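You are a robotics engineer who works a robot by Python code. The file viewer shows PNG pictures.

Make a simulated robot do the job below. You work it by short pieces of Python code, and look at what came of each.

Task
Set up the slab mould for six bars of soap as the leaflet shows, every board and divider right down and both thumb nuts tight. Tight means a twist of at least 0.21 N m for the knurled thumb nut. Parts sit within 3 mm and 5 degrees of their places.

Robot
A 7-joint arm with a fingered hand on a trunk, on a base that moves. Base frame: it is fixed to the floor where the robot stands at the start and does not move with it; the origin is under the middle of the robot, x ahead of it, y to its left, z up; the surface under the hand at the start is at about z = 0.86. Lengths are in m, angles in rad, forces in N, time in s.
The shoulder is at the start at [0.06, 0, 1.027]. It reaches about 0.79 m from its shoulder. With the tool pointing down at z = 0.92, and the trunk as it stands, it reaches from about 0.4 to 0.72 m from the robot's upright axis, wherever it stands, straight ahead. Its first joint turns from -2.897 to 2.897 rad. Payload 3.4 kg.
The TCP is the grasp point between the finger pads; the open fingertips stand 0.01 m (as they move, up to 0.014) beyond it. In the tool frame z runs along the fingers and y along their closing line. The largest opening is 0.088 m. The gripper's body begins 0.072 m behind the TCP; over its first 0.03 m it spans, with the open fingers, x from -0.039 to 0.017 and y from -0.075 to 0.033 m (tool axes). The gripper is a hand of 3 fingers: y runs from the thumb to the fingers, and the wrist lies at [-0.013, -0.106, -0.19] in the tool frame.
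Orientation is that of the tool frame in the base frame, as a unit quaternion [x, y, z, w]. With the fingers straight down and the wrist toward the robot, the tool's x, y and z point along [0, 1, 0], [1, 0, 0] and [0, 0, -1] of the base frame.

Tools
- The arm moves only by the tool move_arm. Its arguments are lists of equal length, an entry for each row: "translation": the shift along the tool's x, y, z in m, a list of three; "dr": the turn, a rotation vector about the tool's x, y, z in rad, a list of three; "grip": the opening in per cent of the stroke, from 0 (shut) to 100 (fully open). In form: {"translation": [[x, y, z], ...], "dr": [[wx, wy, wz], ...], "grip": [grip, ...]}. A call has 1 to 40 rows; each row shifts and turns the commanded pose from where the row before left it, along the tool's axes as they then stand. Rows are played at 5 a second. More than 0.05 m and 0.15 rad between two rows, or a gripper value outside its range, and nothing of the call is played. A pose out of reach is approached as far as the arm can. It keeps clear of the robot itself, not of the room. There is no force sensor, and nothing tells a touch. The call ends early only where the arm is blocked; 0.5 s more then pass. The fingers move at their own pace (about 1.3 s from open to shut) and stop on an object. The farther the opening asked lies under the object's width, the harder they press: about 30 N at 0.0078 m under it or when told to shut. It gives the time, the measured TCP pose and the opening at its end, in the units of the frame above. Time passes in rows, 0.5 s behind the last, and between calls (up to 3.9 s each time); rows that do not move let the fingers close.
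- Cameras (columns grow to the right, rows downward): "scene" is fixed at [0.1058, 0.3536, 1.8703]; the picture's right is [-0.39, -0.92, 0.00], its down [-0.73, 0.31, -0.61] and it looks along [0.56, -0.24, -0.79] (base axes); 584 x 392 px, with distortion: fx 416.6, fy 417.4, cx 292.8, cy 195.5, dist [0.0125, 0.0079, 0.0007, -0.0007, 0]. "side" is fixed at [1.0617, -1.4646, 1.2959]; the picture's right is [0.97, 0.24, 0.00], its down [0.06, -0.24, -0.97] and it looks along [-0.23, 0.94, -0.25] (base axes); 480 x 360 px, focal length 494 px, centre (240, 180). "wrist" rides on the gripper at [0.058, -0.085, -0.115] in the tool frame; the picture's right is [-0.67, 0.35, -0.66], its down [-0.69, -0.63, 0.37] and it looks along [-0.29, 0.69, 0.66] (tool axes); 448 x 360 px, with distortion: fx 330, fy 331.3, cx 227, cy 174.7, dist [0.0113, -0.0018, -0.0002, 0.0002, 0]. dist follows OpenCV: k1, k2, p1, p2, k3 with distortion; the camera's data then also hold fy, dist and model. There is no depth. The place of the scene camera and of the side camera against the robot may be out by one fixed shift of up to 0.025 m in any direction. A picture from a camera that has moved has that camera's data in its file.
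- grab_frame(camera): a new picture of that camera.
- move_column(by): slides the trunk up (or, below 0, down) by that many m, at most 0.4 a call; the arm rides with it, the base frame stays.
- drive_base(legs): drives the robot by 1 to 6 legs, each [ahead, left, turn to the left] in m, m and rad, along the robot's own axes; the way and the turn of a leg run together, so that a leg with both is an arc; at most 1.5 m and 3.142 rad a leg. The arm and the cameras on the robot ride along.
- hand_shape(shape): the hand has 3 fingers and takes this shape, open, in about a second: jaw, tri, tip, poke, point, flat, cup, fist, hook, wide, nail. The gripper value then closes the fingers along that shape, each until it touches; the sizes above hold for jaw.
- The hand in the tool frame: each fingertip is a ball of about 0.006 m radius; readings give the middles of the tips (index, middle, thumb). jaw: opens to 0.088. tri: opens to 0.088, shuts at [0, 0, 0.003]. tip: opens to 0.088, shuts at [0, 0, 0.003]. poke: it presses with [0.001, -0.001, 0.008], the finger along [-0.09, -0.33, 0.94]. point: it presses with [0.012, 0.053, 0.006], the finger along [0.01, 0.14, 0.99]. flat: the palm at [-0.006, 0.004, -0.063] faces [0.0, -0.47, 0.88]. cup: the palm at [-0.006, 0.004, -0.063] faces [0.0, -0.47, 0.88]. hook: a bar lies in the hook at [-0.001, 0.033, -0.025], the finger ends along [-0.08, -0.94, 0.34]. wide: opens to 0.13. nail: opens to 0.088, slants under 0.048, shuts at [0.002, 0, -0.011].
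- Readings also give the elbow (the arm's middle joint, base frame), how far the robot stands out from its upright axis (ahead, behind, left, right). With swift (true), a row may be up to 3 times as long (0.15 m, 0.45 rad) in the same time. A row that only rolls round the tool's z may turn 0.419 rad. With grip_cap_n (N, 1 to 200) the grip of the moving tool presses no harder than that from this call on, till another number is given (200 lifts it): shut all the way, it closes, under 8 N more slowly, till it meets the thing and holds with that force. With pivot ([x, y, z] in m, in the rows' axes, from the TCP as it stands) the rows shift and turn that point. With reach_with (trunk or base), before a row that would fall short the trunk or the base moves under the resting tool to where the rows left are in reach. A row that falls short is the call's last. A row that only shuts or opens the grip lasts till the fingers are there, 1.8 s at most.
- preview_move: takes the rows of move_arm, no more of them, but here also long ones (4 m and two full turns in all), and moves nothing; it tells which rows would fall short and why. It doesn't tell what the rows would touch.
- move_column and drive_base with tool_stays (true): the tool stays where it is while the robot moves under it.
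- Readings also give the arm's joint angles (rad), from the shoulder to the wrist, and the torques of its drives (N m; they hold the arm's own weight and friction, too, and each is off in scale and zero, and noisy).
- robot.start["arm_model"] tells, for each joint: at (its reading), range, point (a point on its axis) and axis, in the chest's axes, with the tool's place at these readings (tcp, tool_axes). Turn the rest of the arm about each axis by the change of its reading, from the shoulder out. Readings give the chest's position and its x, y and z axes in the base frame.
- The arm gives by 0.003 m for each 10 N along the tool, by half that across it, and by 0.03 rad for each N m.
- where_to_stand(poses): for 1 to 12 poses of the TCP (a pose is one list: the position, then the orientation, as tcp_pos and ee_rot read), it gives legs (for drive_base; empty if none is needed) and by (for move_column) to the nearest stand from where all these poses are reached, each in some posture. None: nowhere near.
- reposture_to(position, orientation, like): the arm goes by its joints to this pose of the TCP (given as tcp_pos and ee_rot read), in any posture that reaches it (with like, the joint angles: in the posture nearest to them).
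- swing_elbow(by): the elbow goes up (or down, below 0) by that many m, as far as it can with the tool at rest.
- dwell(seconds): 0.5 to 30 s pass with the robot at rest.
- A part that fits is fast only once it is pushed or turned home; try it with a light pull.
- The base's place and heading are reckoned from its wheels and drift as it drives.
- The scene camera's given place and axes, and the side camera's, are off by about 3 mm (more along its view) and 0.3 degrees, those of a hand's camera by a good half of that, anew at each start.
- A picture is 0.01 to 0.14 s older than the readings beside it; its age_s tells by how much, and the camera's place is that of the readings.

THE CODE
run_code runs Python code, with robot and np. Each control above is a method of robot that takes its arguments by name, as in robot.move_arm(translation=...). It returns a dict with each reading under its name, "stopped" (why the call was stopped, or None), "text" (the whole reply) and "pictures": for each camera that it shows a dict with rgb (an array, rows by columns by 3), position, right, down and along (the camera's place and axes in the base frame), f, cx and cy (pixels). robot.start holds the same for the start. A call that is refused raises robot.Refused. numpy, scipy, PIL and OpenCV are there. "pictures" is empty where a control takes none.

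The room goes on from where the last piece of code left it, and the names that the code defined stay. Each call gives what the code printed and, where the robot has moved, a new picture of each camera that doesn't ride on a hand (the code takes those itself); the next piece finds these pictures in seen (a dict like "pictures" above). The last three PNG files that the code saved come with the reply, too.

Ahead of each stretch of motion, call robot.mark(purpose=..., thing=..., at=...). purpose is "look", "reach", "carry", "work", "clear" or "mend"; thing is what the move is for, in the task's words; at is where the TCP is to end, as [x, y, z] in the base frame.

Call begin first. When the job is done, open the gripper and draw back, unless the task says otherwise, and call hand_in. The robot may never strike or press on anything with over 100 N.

Request:
begin()

```text
The code runs in /workdir/runs/start0.
time: 0.0
tcp_pos: [0.3939, 0.3962, 1.0897]
ee_rot: [0.707, 0.708, 0.0, 0.001]
finger_gap: 0.0877
shape: jaw
fingertips: [[0.0056, 0.0486, 0.0019], [-0.0096, 0.0492, 0.0025], [0.0007, -0.0502, 0.0011]]
joint angles: [1.353, -0.782, 1.74, 1.196, 0.403, 1.19, 0.646]
joint torques: [-0.06, 9.27, -4.86, -4.29, -0.13, -0.35, 0.1]
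elbow: [0.0539, 0.1896, 1.2098]
trunk travel left (down, up): [-0.5, 0.09]
robot x, y, heading: [-0.0017, 0.001, 0.003]
stands out: [0.458, 0.245, 0.474, 0.242]
chest position: [-0.0001, 0.0021, 1.0262]
chest axes: [[1.0, 0.0, 0.0006], [0.0, 1.0, -0.0013], [-0.0006, 0.0013, 1.0]]
at 0 s; pictures: scene, side
```

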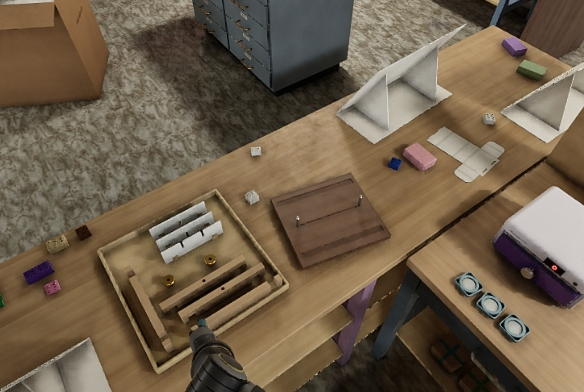

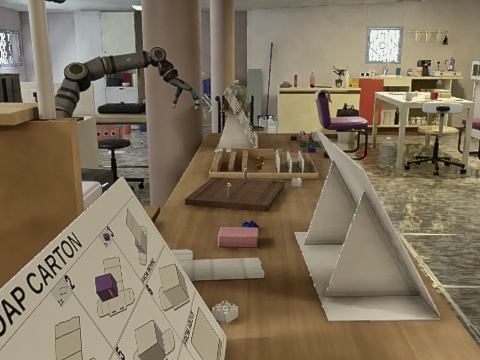

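```python
import numpy as np, cv2
from PIL import Image
print(robot.start.keys())
for k,v in robot.start.items():
    if k not in('pictures',): print(k, v)
def save(rgb,name,s=1,crop=None):
    im=Image.fromarray(rgb)
    if crop: im=im.crop(crop)
    if s!=1: im=im.resize((int(im.width*s),int(im.height*s)),Image.LANCZOS)
    im.save(name)
P=robot.start['pictures']
for k in P: print(k,{a:b for a,b in P[k].items() if a!='rgb'})
w=robot.grab_frame(camera='wrist')
print(w.keys()); W=w['pictures']['wrist']; print({a:b for a,b in W.items() if a!='rgb'})
save(P['scene']['rgb'],'a.png',3)
save(P['side']['rgb'],'b.png',3)
save(W['rgb'],'c.png',3)
```

```text
dict_keys(['stopped', 'text', 'time', 'tcp_pos', 'ee_rot', 'finger_gap', 'shape', 'fingertips', 'joint angles', 'joint torques', 'elbow', 'trunk travel left (down, up)', 'robot x, y, heading', 'stands out', 'chest position', 'chest axes', 'pictures', 'arm_model'])
stopped None
text time: 0.0
tcp_pos: [0.3939, 0.3962, 1.0897]
ee_rot: [0.707, 0.708, 0.0, 0.001]
finger_gap: 0.0877
shape: jaw
fingertips: [[0.0056, 0.0486, 0.0019], [-0.0096, 0.0492, 0.0025], [0.0007, -0.0502, 0.0011]]
joint angles: [1.353, -0.782, 1.74, 1.196, 0.403, 1.19, 0.646]
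joint torques: [-0.06, 9.27, -4.86, -4.29, -0.13, -0.35, 0.1]
elbow: [0.0539, 0.1896, 1.2098]
trunk travel left (down, up): [-0.5, 0.09]
robot x, y, heading: [-0.0017, 0.001, 0.003]
stands out: [0.458, 0.245, 0.474, 0.242]
chest position: [-0.0001, 0.0021, 1.0262]
chest axes: [[1.0, 0.0, 0.0006], [0.0, 1.0, -0.0013], [-0.0006, 0.0013, 1.0]]
time 0.0
tcp_pos [0.3939, 0.3962, 1.0897]
ee_rot [0.707, 0.708, 0.0, 0.001]
finger_gap 0.0877
shape jaw
fingertips [[0.0056, 0.0486, 0.0019], [-0.0096, 0.0492, 0.0025], [0.0007, -0.0502, 0.0011]]
joint angles [1.353, -0.782, 1.74, 1.196, 0.403, 1.19, 0.646]
joint torques [-0.06, 9.27, -4.86, -4.29, -0.13, -0.35, 0.1]
elbow [0.0539, 0.1896, 1.2098]
trunk travel left (down, up) [-0.5, 0.09]
robot x, y, heading [-0.0017, 0.001, 0.003]
stands out [0.458, 0.245, 0.474, 0.242]
chest position [-0.0001, 0.0021, 1.0262]
chest axes [[1.0, 0.0, 0.0006], [0.0, 1.0, -0.0013], [-0.0006, 0.0013, 1.0]]
arm_model {'at': [1.35228, -0.78191, 1.74027, 1.19503, 0.40404, 1.18962, 0.6463], 'range': [[-2.86234, 2.86234], [-1.46608, 2.05949], [-2.56563, 2.56563], [0.03491, 2.56563], [-2.86234, 2.86234], [-2.00713, 2.00713], [-3.00197, 3.00197]], 'point': [[0.0605, -0.0012, -0.1532], [0.0606, -0.0014, 0.0003], [0.0487, 0.0523, 0.0558], [0.053, 0.1888, 0.1812], [0.1174, 0.2622, 0.2203], [0.2896, 0.3804, 0.252], [0.3317, 0.3806, 0.1961]], 'axis': [[-0.0006, 0.0013, -1.0], [0.9762, 0.2168, -0.0003], [-0.1523, 0.687, 0.7105], [-0.3167, 0.6471, -0.6935], [0.815, 0.5597, 0.15], [-0.482, 0.7985, -0.3607], [0.6017, 0.0025, -0.7987]], 'slides': [False, False, False, False, False, False, False], 'tcp': [0.3954, 0.3936, 0.0622], 'tool_axes': [[-0.0013, 1.0, 0.0021], [1.0, 0.0013, -0.0001], [-0.0001, 0.0021, -1.0]]}
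scene {'position': array([0.1058, 0.3536, 1.8703]), 'right': array([-0.3949, -0.9187,  0.    ]), 'down': array([-0.7253,  0.3117, -0.6139]), 'along': array([ 0.564 , -0.2424, -0.7894]), 'f': 416.6, 'cx': 292.8, 'cy': 195.5, 'fy': 417.4, 'dist': array([ 0.0125,  0.0079,  0.0007, -0.0007,  0.    ]), 'model': 'radial', 'age_s': 0.033}
wrist {'position': array([0.3091, 0.455 , 1.2023]), 'right': array([ 0.3481, -0.6695,  0.6562]), 'down': array([-0.6276, -0.6864, -0.3674]), 'along': array([ 0.6964, -0.2839, -0.6592]), 'f': 330.0, 'cx': 227.0, 'cy': 174.7, 'fy': 331.3, 'dist': array([ 0.0113, -0.0018, -0.0002,  0.0002,  0.    ]), 'model': 'radial', 'age_s': 0.036}
side {'position': array([ 1.0617, -1.4646,  1.2959]), 'right': array([0.9716, 0.2366, 0.    ]), 'down': array([ 0.0591, -0.2425, -0.9683]), 'along': array([-0.2291,  0.9409, -0.2496]), 'f': 494.5, 'cx': 240.0, 'cy': 180.0, 'age_s': 0.029}
dict_keys(['stopped', 'text', 'taken', 'pictures'])
{'position': array([0.3091, 0.455 , 1.2023]), 'right': array([ 0.3481, -0.6695,  0.6562]), 'down': array([-0.6276, -0.6864, -0.3674]), 'along': array([ 0.6964, -0.2839, -0.6592]), 'f': 330.0, 'cx': 227.0, 'cy': 174.7, 'fy': 331.3, 'dist': array([ 0.0113, -0.0018, -0.0002,  0.0002,  0.    ]), 'model': 'radial', 'age_s': 0.036}
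at 0 s; pictures: a.png, b.png, c.png
```

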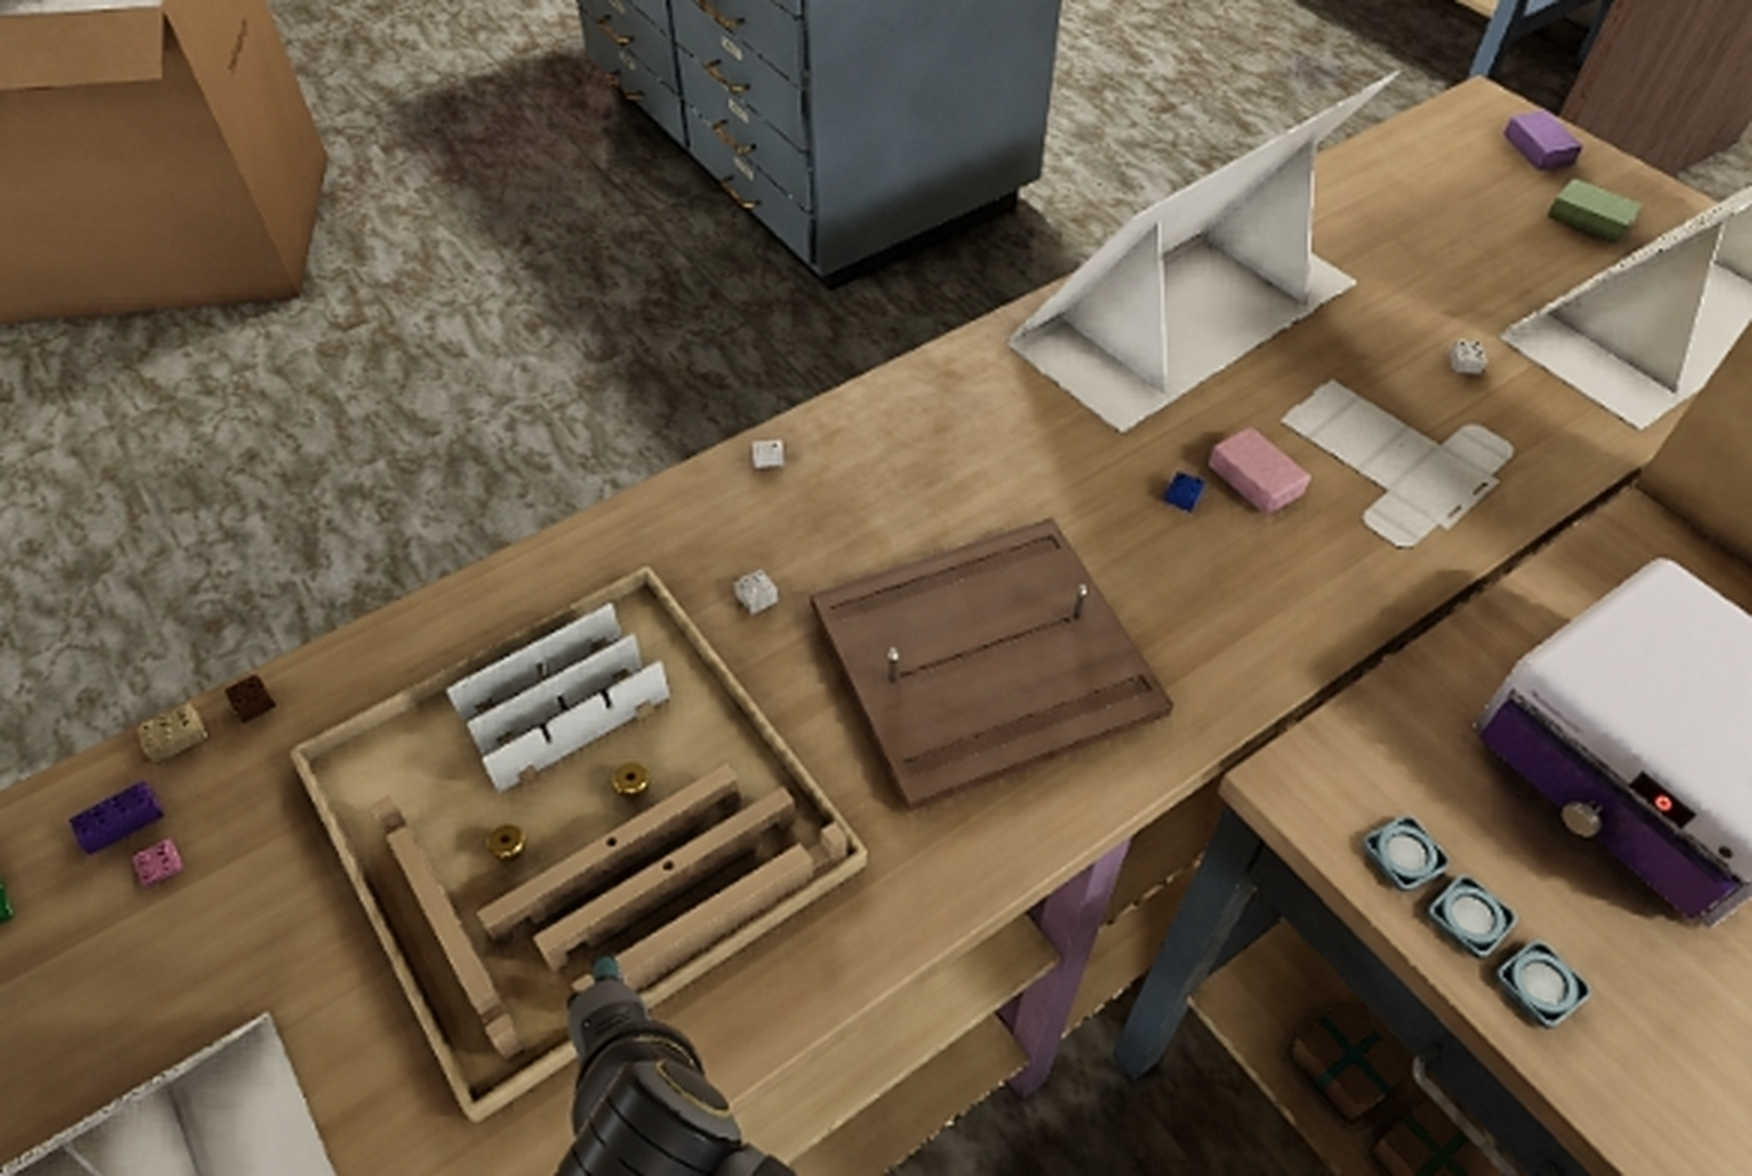

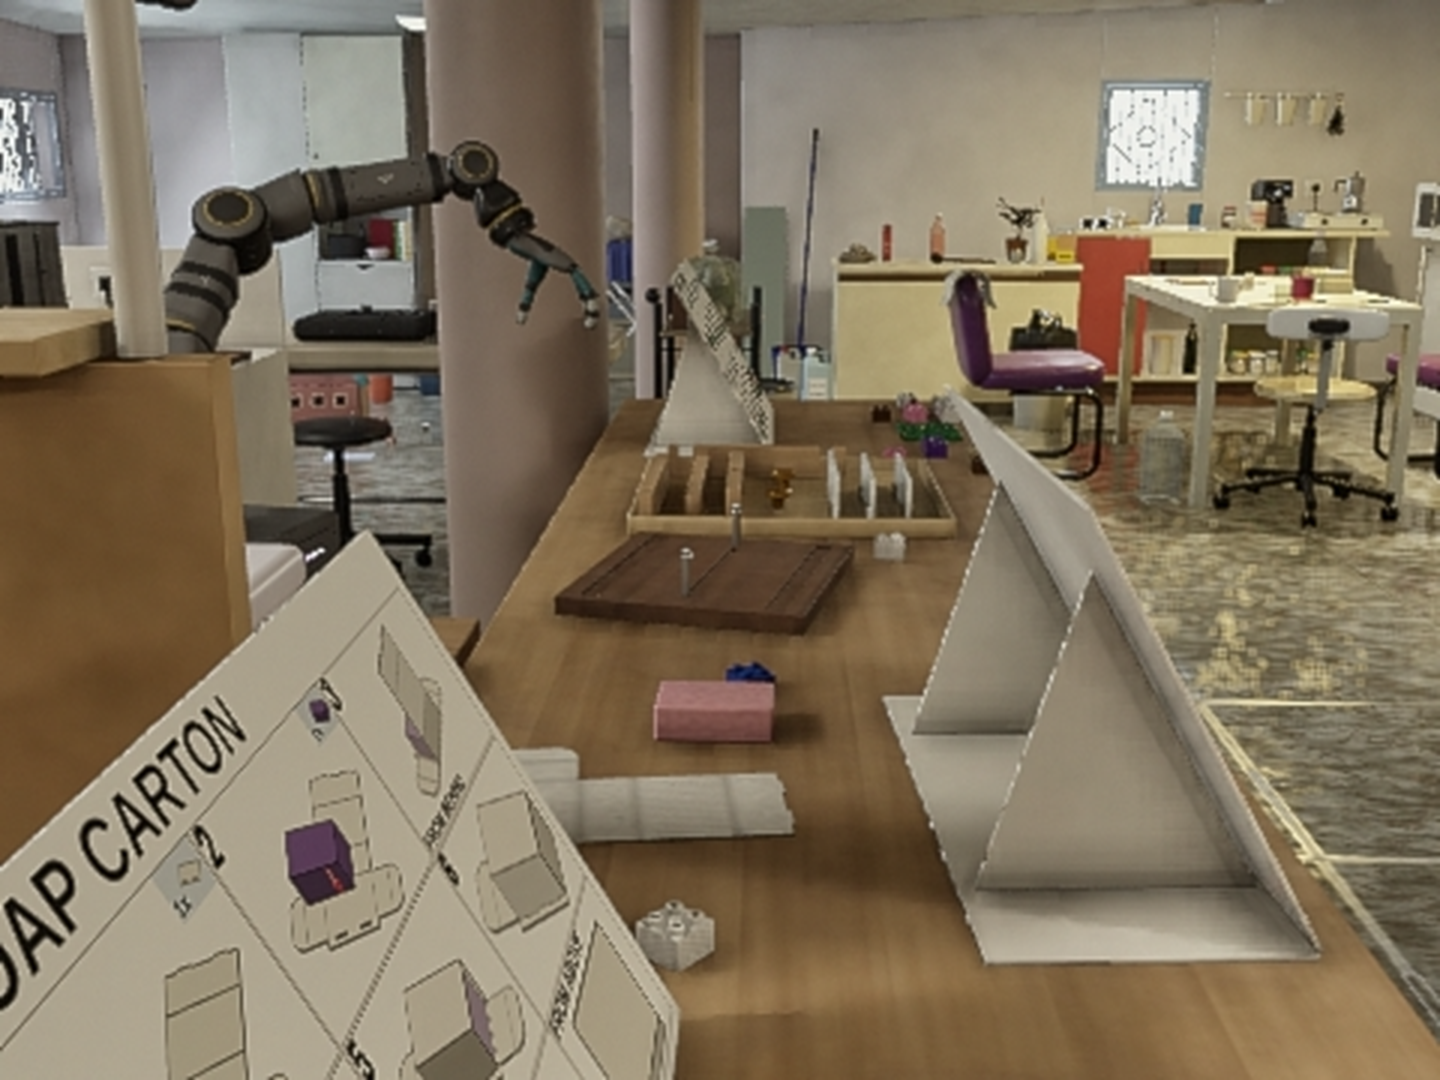

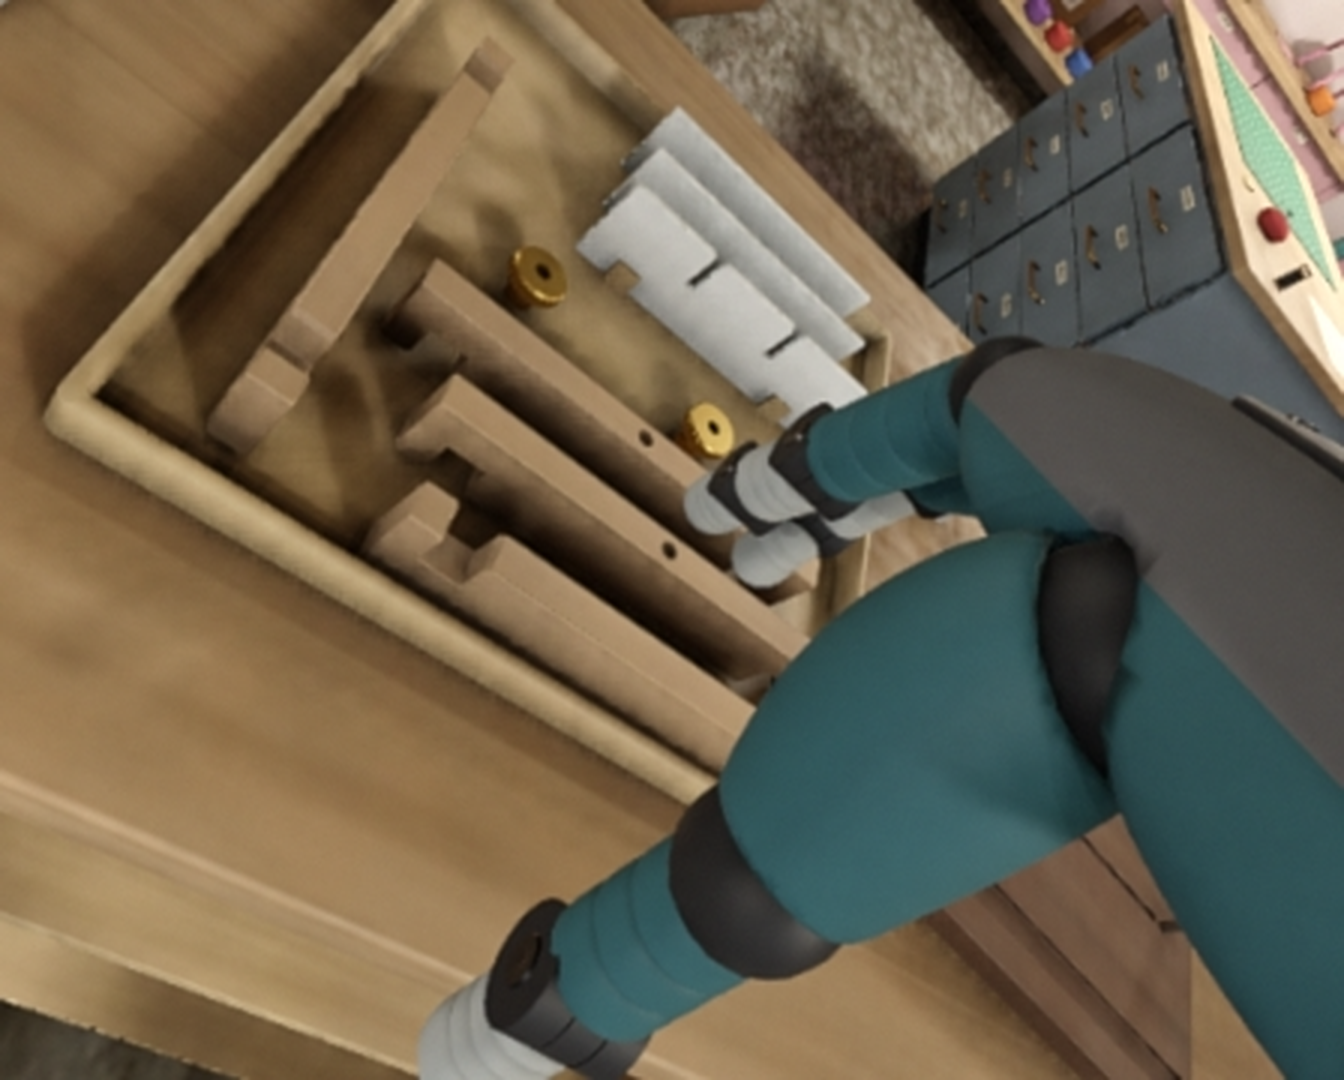

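```python
from scipy.spatial.transform import Rotation as Rot
from scipy.optimize import least_squares
np.set_printoptions(precision=4,suppress=True,linewidth=150)
def KD(c):
    K=np.array([[c['f'],0,c['cx']],[0,c.get('fy',c['f']),c['cy']],[0,0,1.]])
    return K,np.array(c.get('dist',np.zeros(5)),float)
def CR(c): return np.array([c['right'],c['down'],c['along']],float)
def ray(c,u,v):
    K,D=KD(c)
    p=cv2.undistortPoints(np.array([[[u,v]]],float),K,D)[0,0]
    d=CR(c).T@np.array([p[0],p[1],1.]); return np.array(c['position'],float),d/np.linalg.norm(d)
def onz(c,u,v,z):
    o,d=ray(c,u,v); return o+d*(z-o[2])/d[2]
def proj(c,X):
    X=np.atleast_2d(np.array(X,float)); K,D=KD(c)
    Y=(X-np.array(c['position']))@CR(c).T
    return cv2.projectPoints(Y,np.zeros(3),np.zeros(3),K,D)[0][:,0]
def tri(obs):
    A=np.zeros((3,3));b=np.zeros(3);rs=[]
    for c,u,v in obs:
        o,d=ray(c,u,v);M=np.eye(3)-np.outer(d,d);A+=M;b+=M@o;rs.append((o,M))
    X=np.linalg.solve(A,b); return X,[np.linalg.norm(M@(X-o)) for o,M in rs]
S0=P['scene'];D0=P['side'];W0=W
def f3(u,v): return ((u+.5)/3-.5,(v+.5)/3-.5)
print('stud tops',tri([(S0,*f3(893,652)),(D0,*f3(736,506))]),tri([(S0,*f3(1083,589)),(D0,*f3(686,551))]))
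for n,p in dict(base1=(811,598),base2=(1052,519),base3=(1172,707),base4=(910,803)).items(): print(n,onz(S0,*f3(*p),0.875))
for n,p in dict(t1=(293,750),t2=(648,568),t3=(866,852),t4=(470,1112)).items(): print(n,onz(S0,*f3(*p),0.88))
for n,p in dict(r1=(1008,345),r2=(1122,430),r3=(1356,283),l1=(270,1014),l2=(335,1176),c1=(1502,338),c2=(1640,428),e1=(0,790),e2=(1478,77),e3=(740,1090),e4=(1640,470)).items(): print(n,onz(S0,*f3(*p),0.86))
print(tri([(S0,*f3(1398,73)),(D0,*f3(1090,510))]))
save(D0['rgb'],'a.png',8,(190,60,340,200))
save(S0['rgb'],'b.png',6,(80,170,310,392))
save(S0['rgb'],'c.png',8,(260,160,410,280))
```

```text
stud tops (array([0.7037, 0.0818, 0.9273]), [np.float64(0.0017798224900920393), np.float64(0.00177982249009207)]) (array([ 0.6996, -0.1146,  0.9264]), [np.float64(0.0018477092616988905), np.float64(0.0018477092616990443)])
base1 [0.8318 0.1162 0.875 ]
base2 [ 0.829  -0.1552  0.875 ]
base3 [ 0.5782 -0.1484  0.875 ]
base4 [0.5836 0.1186 0.875 ]
t1 [0.8524 0.6123 0.88  ]
t2 [0.9291 0.2554 0.88  ]
t3 [0.5532 0.1738 0.88  ]
t4 [0.4758 0.5305 0.88  ]
r1 [ 1.106 -0.245  0.86 ]
r2 [ 0.9266 -0.2989  0.86  ]
r3 [ 1.0363 -0.7001  0.86  ]
l1 [0.6225 0.6656 0.86  ]
l2 [0.4782 0.6352 0.86  ]
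c1 [ 0.881  -0.7981  0.86  ]
c2 [ 0.6978 -0.8373  0.86  ]
e1 [0.929  0.8628 0.86  ]
e2 [ 1.3592 -1.1559  0.86  ]
e3 [0.416  0.3383 0.86  ]
e4 [ 0.6478 -0.7897  0.86  ]
(array([ 1.0726, -0.6884,  1.121 ]), [np.float64(0.0030674296946952254), np.float64(0.003067429694695172)])
at 0 s; pictures: a.png, b.png, c.png
```

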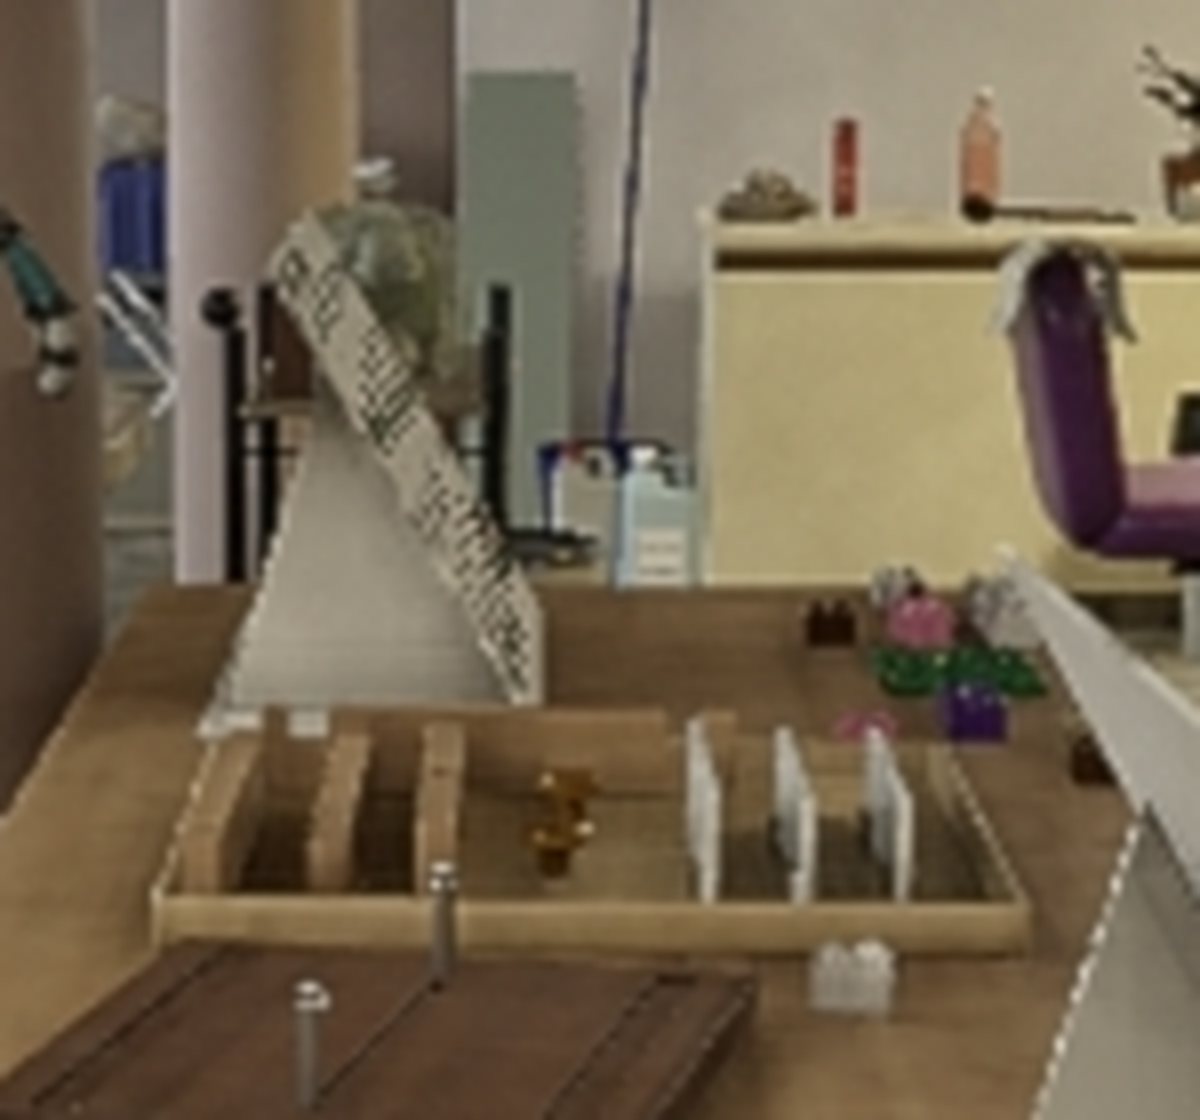

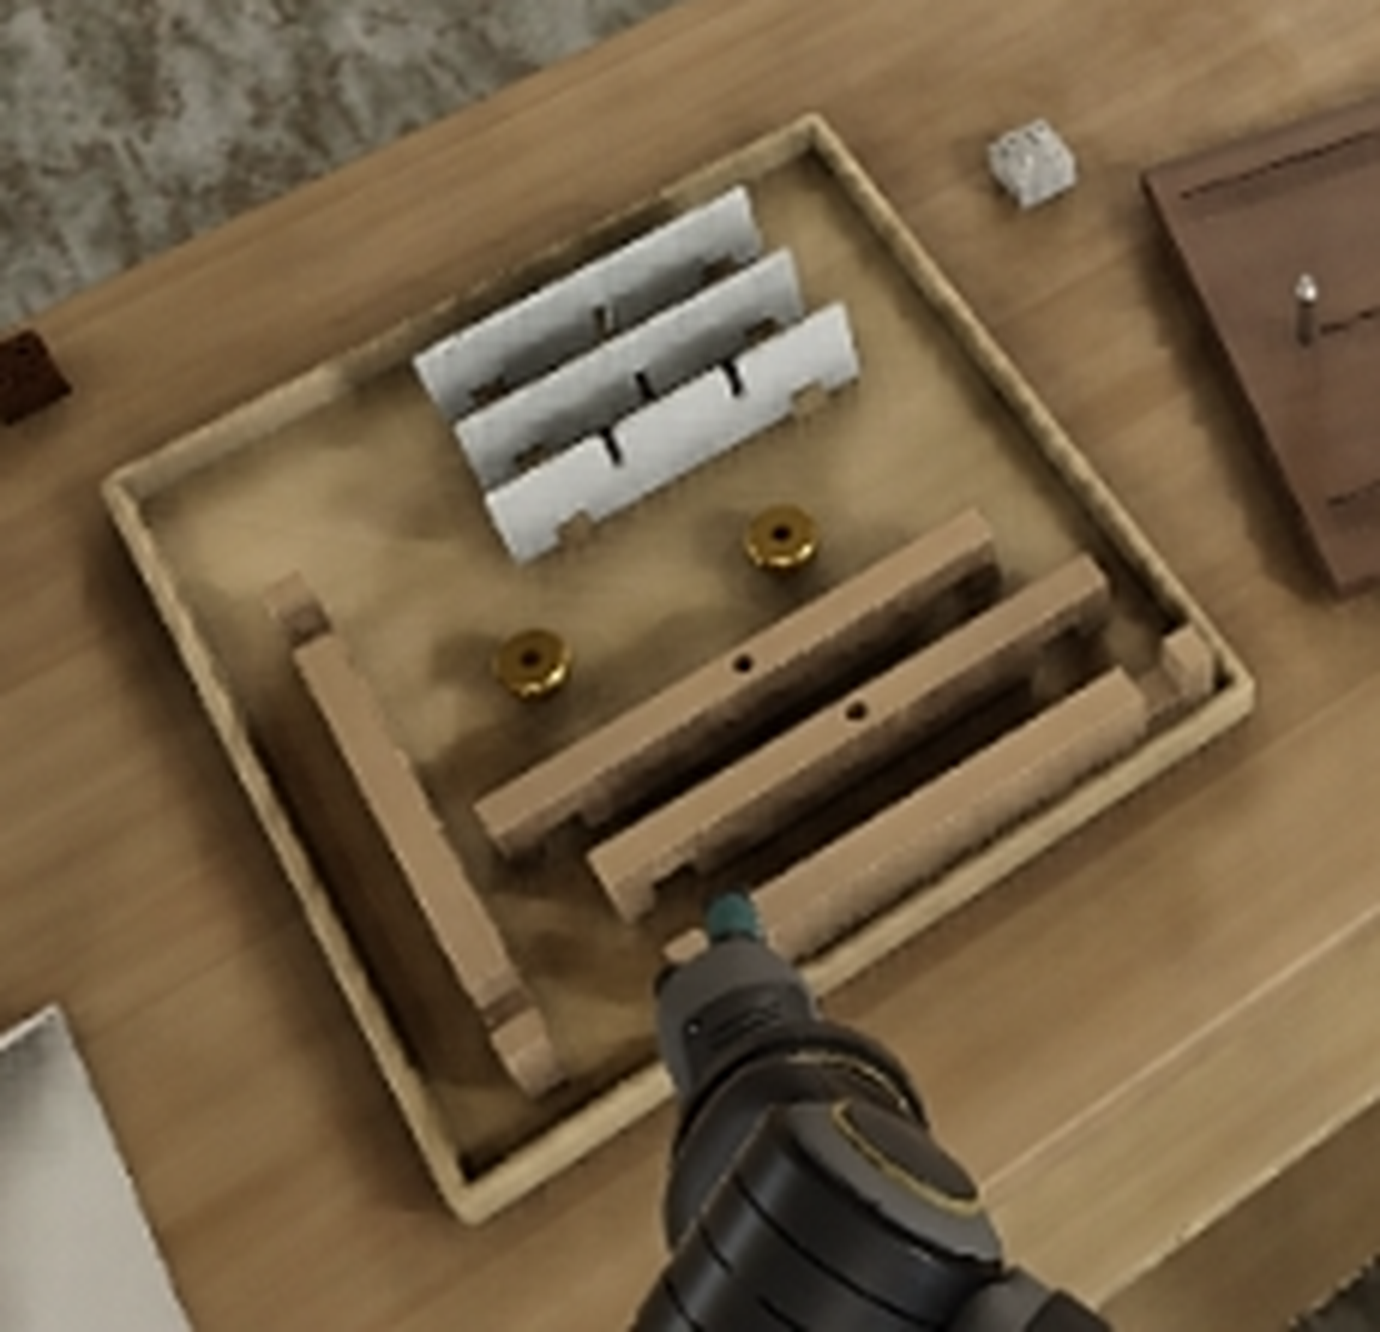

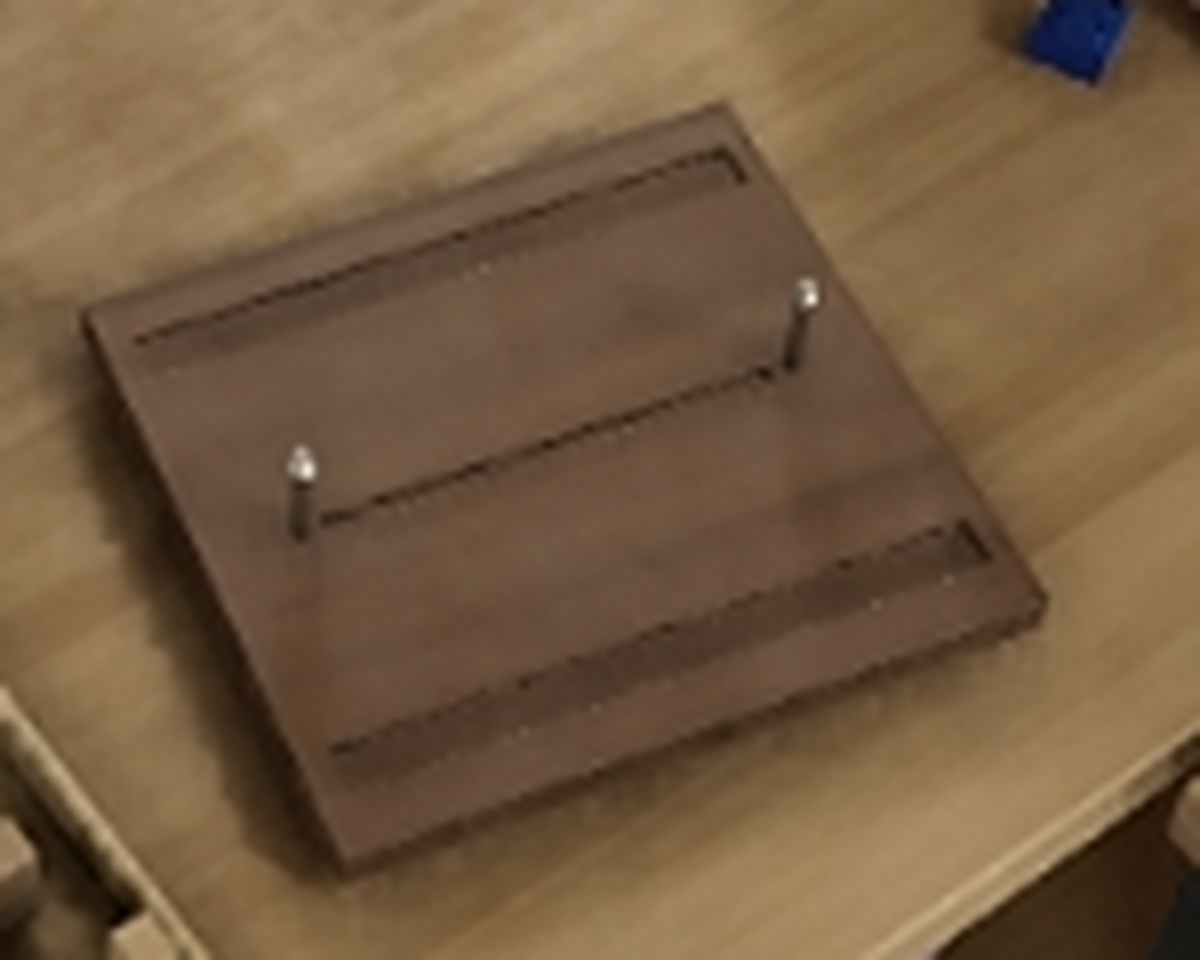

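```python
def grid(rgb,name,crop,s,step=10,pts=None,lines=None,gamma=1.0):
    x0,y0,x1,y1=crop
    im=rgb[y0:y1,x0:x1]
    if gamma!=1: im=(255*(im/255.)**gamma).astype(np.uint8)
    im=cv2.resize(im,None,fx=s,fy=s,interpolation=cv2.INTER_CUBIC).copy()
    T=lambda u,v:(int(round(((u-x0+.5)*s-.5)*16)),int(round(((v-y0+.5)*s-.5)*16)))
    if step:
        for u in range((x0//step+1)*step,x1,step):
            a=T(u,0)[0]//16; cv2.line(im,(a,0),(a,8),(255,255,0),1); cv2.putText(im,str(u),(a-12,20),0,0.4,(255,255,0),1)
            for v in range((y0//step+1)*step,y1,step): cv2.circle(im,T(u,v),16,(0,255,255),-1,cv2.LINE_AA,4)
        for v in range((y0//step+1)*step,y1,step):
            a=T(0,v)[1]//16; cv2.line(im,(0,a),(8,a),(255,255,0),1); cv2.putText(im,str(v),(10,a+4),0,0.4,(255,255,0),1)
    if pts is not None:
        for p in pts: cv2.circle(im,T(*p),48,(255,0,0),1,cv2.LINE_AA,4)
    if lines is not None:
        for a,b in lines:
            if np.abs(a).max()<3000 and np.abs(b).max()<3000: cv2.line(im,T(*a),T(*b),(0,255,0),1,cv2.LINE_AA,4)
    Image.fromarray(im).save(name)
fb=lambda u,v:(80+(u+.5)/6-.5,170+(v+.5)/6-.5)
corr=[('nut1',fb(530,657),f3(543,271)),('nut2',fb(780,533),f3(713,428)),('h1',fb(743,663),f3(646,438)),('h2',fb(856,711),f3(669,550)),
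('e1a',fb(473,805),f3(414,291)),('e2a',fb(587,851),f3(430,402)),('d3l',fb(415,358),f3(678,108)),('d3r',fb(743,186),f3(870,299)),('d2l',fb(456,426),f3(662,148)),('d2r',fb(788,249),f3(865,344)),('d1l',fb(486,494),f3(640,183)),('trayc',fb(465,1205),f3(62,400))]
for n,a,b in corr: print(n,tri([(S0,*a),(W0,*b)]))
print('table edge', [onz(W0,*f3(*p),0.86) for p in [(0,770),(470,975)]],[onz(S0,*f3(*p),0.86) for p in [(740,1088),(1100,848)]])
grid(S0['rgb'],'a.png',(230,230,480,392),6,gamma=0.6)
grid(W0['rgb'],'b.png',(0,0,320,280),5)
```

```text
nut1 (array([0.6719, 0.4508, 0.908 ]), [np.float64(0.0025161862326204534), np.float64(0.0025161862326203237)])
nut2 (array([0.6887, 0.339 , 0.9056]), [np.float64(0.0014514599959235175), np.float64(0.0014514599959236875)])
h1 (array([0.6245, 0.3708, 0.925 ]), [np.float64(0.0009366173090396636), np.float64(0.0009366173090394495)])
h2 (array([0.5863, 0.3351, 0.9247]), [np.float64(3.4170217962372184e-05), np.float64(3.417021796253598e-05)])
e1a (array([0.6267, 0.4858, 0.8866]), [np.float64(0.006264959759156194), np.float64(0.006264959759156204)])
e2a (array([0.5857, 0.4483, 0.8906]), [np.float64(0.005240472184374131), np.float64(0.005240472184374161)])
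d3l (array([0.8245, 0.4618, 0.9297]), [np.float64(0.0034808732029941057), np.float64(0.0034808732029939803)])
d3r (array([0.8607, 0.3021, 0.9284]), [np.float64(0.002486237105155927), np.float64(0.002486237105155837)])
d2l (array([0.7802, 0.4526, 0.9321]), [np.float64(0.0029952555357587586), np.float64(0.0029952555357587217)])
d2r (array([0.8153, 0.2936, 0.9307]), [np.float64(0.0020609820091455817), np.float64(0.002060982009145763)])
d1l (array([0.7399, 0.4481, 0.9338]), [np.float64(0.0026247732406651765), np.float64(0.0026247732406650235)])
trayc (array([0.4565, 0.5166, 0.9311]), [np.float64(0.0033418594104676473), np.float64(0.003341859410467696)])
table edge [array([0.3958, 0.4569, 0.86  ]), array([0.4292, 0.2951, 0.86  ])] [array([0.4174, 0.3378, 0.86  ]), array([ 0.4844, -0.0207,  0.86  ])]
at 0 s; pictures: a.png, b.png
```

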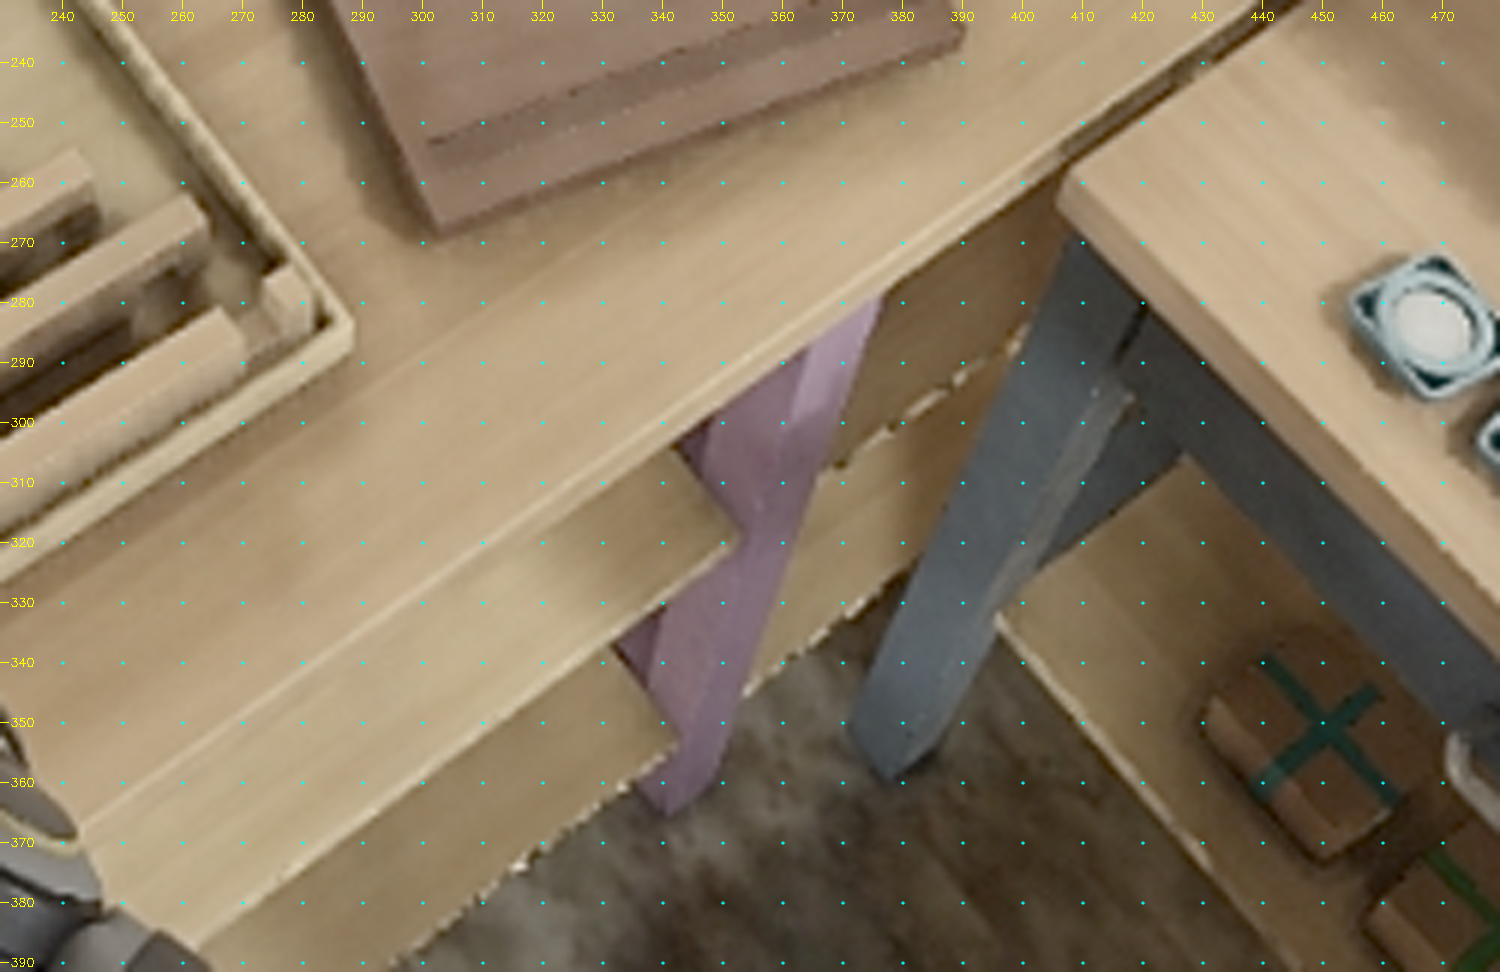

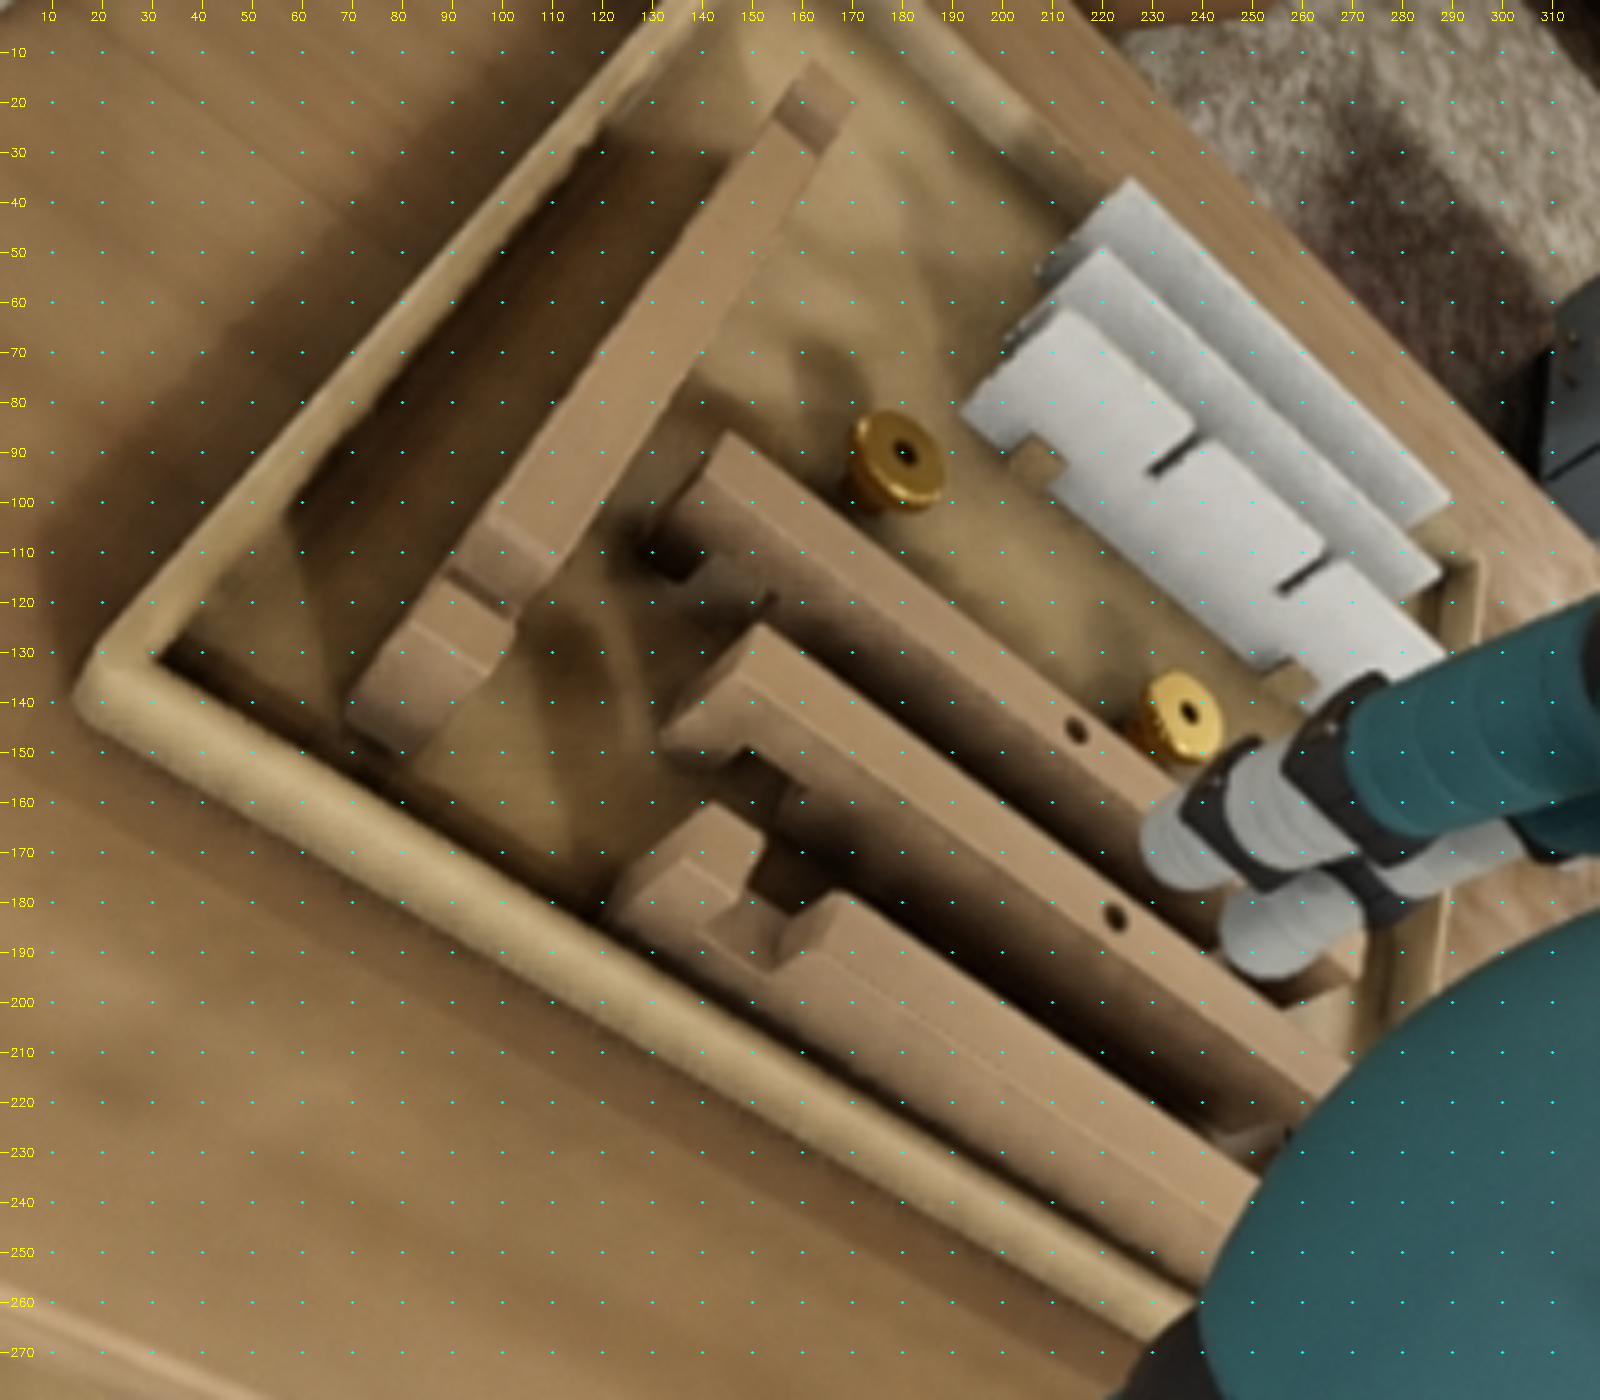

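```python
print(onz(S0,341,365,0),onz(S0,349,357,0),onz(S0,378,359,0),onz(S0,371,350,0),onz(S0,408,258,0.82),onz(S0,584,392,0.8))
AM=robot.start['arm_model']
Q0=np.array(AM['at']);RG=np.array(AM['range']);PT=np.array(AM['point']);AX=np.array(AM['axis']);AX/=np.linalg.norm(AX,axis=1)[:,None]
TCP0=np.array(AM['tcp']);R0=np.array(AM['tool_axes']).T
u_,_,v_=np.linalg.svd(R0);R0=u_@v_
def rodr(a,t):
    K=np.array([[0,-a[2],a[1]],[a[2],0,-a[0]],[-a[1],a[0],0]]);return np.eye(3)+np.sin(t)*K+(1-np.cos(t))*K@K
def fk(q,full=False):
    R=np.eye(3);p=np.zeros(3);pts=[];axs=[]
    for i in range(7):
        pts.append(R@PT[i]+p);axs.append(R@AX[i])
        Ri=rodr(AX[i],q[i]-Q0[i]);p=p+R@(PT[i]-Ri@PT[i]);R=R@Ri
    if full: return R@TCP0+p,R@R0,np.array(pts),np.array(axs)
    return R@TCP0+p,R@R0
def ik(p,R,q0,it=80,margin=0.05):
    q=np.array(q0,float)
    for _ in range(it):
        pp,RR,pts,axs=fk(q,True)
        e=np.r_[p-pp,0.3*Rot.from_matrix(R@RR.T).as_rotvec()]
        if np.linalg.norm(e)<1e-4:break
        J=np.r_[np.cross(axs,pp-pts).T,0.3*axs.T]
        w=np.ones(7)
        for k in range(2):
            Jw=J*w
            dq=w*(Jw.T@np.linalg.solve(Jw@Jw.T+1e-4*np.eye(6),e))
            bad=((q+dq>RG[:,1]-margin)&(dq>0))|((q+dq<RG[:,0]+margin)&(dq<0))
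            if not bad.any():break
            w[bad]=0.05
        dq*=min(1,0.3/np.abs(dq).max())
        q=np.clip(q+dq,RG[:,0]+margin,RG[:,1]-margin)
    return q,np.linalg.norm(e)
RD=np.array([[0,1,0],[1,0,0],[0,0,-1.]]).T
def Rz(a): return Rot.from_euler('z',a,degrees=True).as_matrix()
def Ry(yaw,pitch=0,roll=0): return Rz(yaw)@RD@Rot.from_euler('xy',[pitch,roll],degrees=True).as_matrix()
p,R,pts,axs=fk(Q0,True); print(pts,np.linalg.norm(pts[3]-pts[1]),np.linalg.norm(pts[5]-pts[3]), R.T@(pts[5]-p), R.T@axs[6])
print(fk(np.zeros(7),True))
st=robot.start
def quat(R): return Rot.from_matrix(R).as_quat().tolist()
poses=[([0.53,0.33,0.9],12),([0.63,0.52,0.9],-78),([0.845,0.39,0.9],12),([0.8,-0.02,0.9],0),([0.61,-0.02,0.9],0),([0.7,0.08,0.9],-90),([0.7,-0.115,0.9],-90),([0.7,-0.115,0.92],60)]
print(robot.where_to_stand(poses=[list(p)+quat(Ry(y)) for p,y in poses]))
```

```text
[ 0.5109 -0.047   0.    ] [ 0.5268 -0.0945  0.    ] [ 0.4698 -0.2065  0.    ] [ 0.5151 -0.1977  0.    ] [ 0.5188 -0.1823  0.82  ] [ 0.0601 -0.3759  0.8   ]
[[ 0.0605 -0.0012 -0.1532]
 [ 0.0606 -0.0014  0.0003]
 [ 0.0487  0.0523  0.0558]
 [ 0.053   0.1888  0.1812]
 [ 0.1174  0.2622  0.2203]
 [ 0.2896  0.3804  0.252 ]
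 [ 0.3317  0.3806  0.1961]] 0.2625997143943611 0.3125744071417237 [-0.0127 -0.1058 -0.1898] [0.     0.6018 0.7987]
(array([0.0906, 0.0102, 0.7866]), array([[ 0.0001, -0.7983,  0.6023],
       [ 1.    , -0.0007, -0.001 ],
       [ 0.0012,  0.6023,  0.7983]]), array([[ 0.0605, -0.0012, -0.1532],
       [ 0.0606, -0.0014,  0.0003],
       [ 0.0606, -0.0015,  0.0784],
       [ 0.0949, -0.0017,  0.2606],
       [ 0.0607, -0.0019,  0.3601],
       [ 0.0608, -0.0022,  0.5713],
       [ 0.0608, -0.0022,  0.6413]]), array([[-0.0006,  0.0013, -1.    ],
       [-0.    ,  1.    ,  0.0013],
       [ 0.0005, -0.0013,  1.    ],
       [-0.    ,  1.    ,  0.0013],
       [ 0.0006, -0.0013,  1.    ],
       [ 0.    ,  1.    ,  0.0012],
       [ 0.0006, -0.0012,  1.    ]]))
{'stopped': None, 'text': 'legs: None\nby: None', 'legs': None, 'by': None, 'pictures': {}}
at 0 s; pictures: scene, side
```

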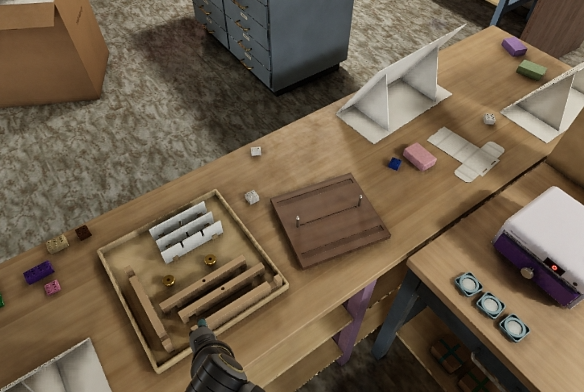

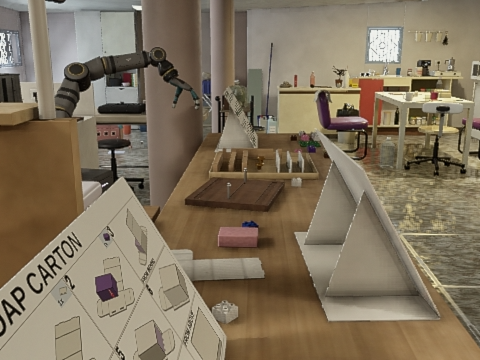

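```python
for sub in ([0],[2],[3],[2,3],[0,2,3,4],[3,4,5,6],[0,1,2],[1,6],[0,1,2,3,4,5],[0,1,2,3,4,6]):
    r=robot.where_to_stand(poses=[list(poses[i][0])+quat(Ry(poses[i][1])) for i in sub]); print(sub,r['legs'],r['by'])
def wristpos(p,R): return np.array(p)+R@np.array([-0.0127,-0.1058,-0.1898])
for b in [(0.15,0.2),(0.18,0.15),(0.18,0.2),(0.2,0.15)]:
    sh=np.array([b[0]+0.06,b[1]+0.012,1.08])
    print(b,[round(np.linalg.norm(wristpos(p,Ry(y))-sh),3) for p,y in poses+[([0.63,0.52,0.9],102),([0.7,0.08,0.9],90),([0.7,-0.115,0.9],90)]])
```

```text
[0] [[0.0, 0.075, 0.0]] 0.0
[2] [[0.15, 0.3, 0.0], [0.0, 0.0, 0.262]] 0.0
[3] [[0.15, 0.0, 0.0]] 0.0
[2, 3] None None
[0, 2, 3, 4] None None
[3, 4, 5, 6] [[0.15, 0.075, 0.0]] 0.0
[0, 1, 2] None None
[1, 6] None None
[0, 1, 2, 3, 4, 5] None None
[0, 1, 2, 3, 4, 6] None None
(0.15, 0.2) [np.float64(0.235), np.float64(0.562), np.float64(0.553), np.float64(0.543), np.float64(0.383), np.float64(0.478), np.float64(0.526), np.float64(0.618), np.float64(0.5), np.float64(0.556), np.float64(0.663)]
(0.18, 0.15) [np.float64(0.232), np.float64(0.581), np.float64(0.54), np.float64(0.494), np.float64(0.328), np.float64(0.448), np.float64(0.479), np.float64(0.562), np.float64(0.496), np.float64(0.509), np.float64(0.608)]
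(0.18, 0.2) [np.float64(0.207), np.float64(0.542), np.float64(0.524), np.float64(0.516), np.float64(0.36), np.float64(0.448), np.float64(0.499), np.float64(0.597), np.float64(0.472), np.float64(0.529), np.float64(0.641)]
(0.2, 0.15) [np.float64(0.216), np.float64(0.569), np.float64(0.522), np.float64(0.476), np.float64(0.312), np.float64(0.428), np.float64(0.46), np.float64(0.548), np.float64(0.479), np.float64(0.49), np.float64(0.593)]
at 0 s; pictures: scene, side
```

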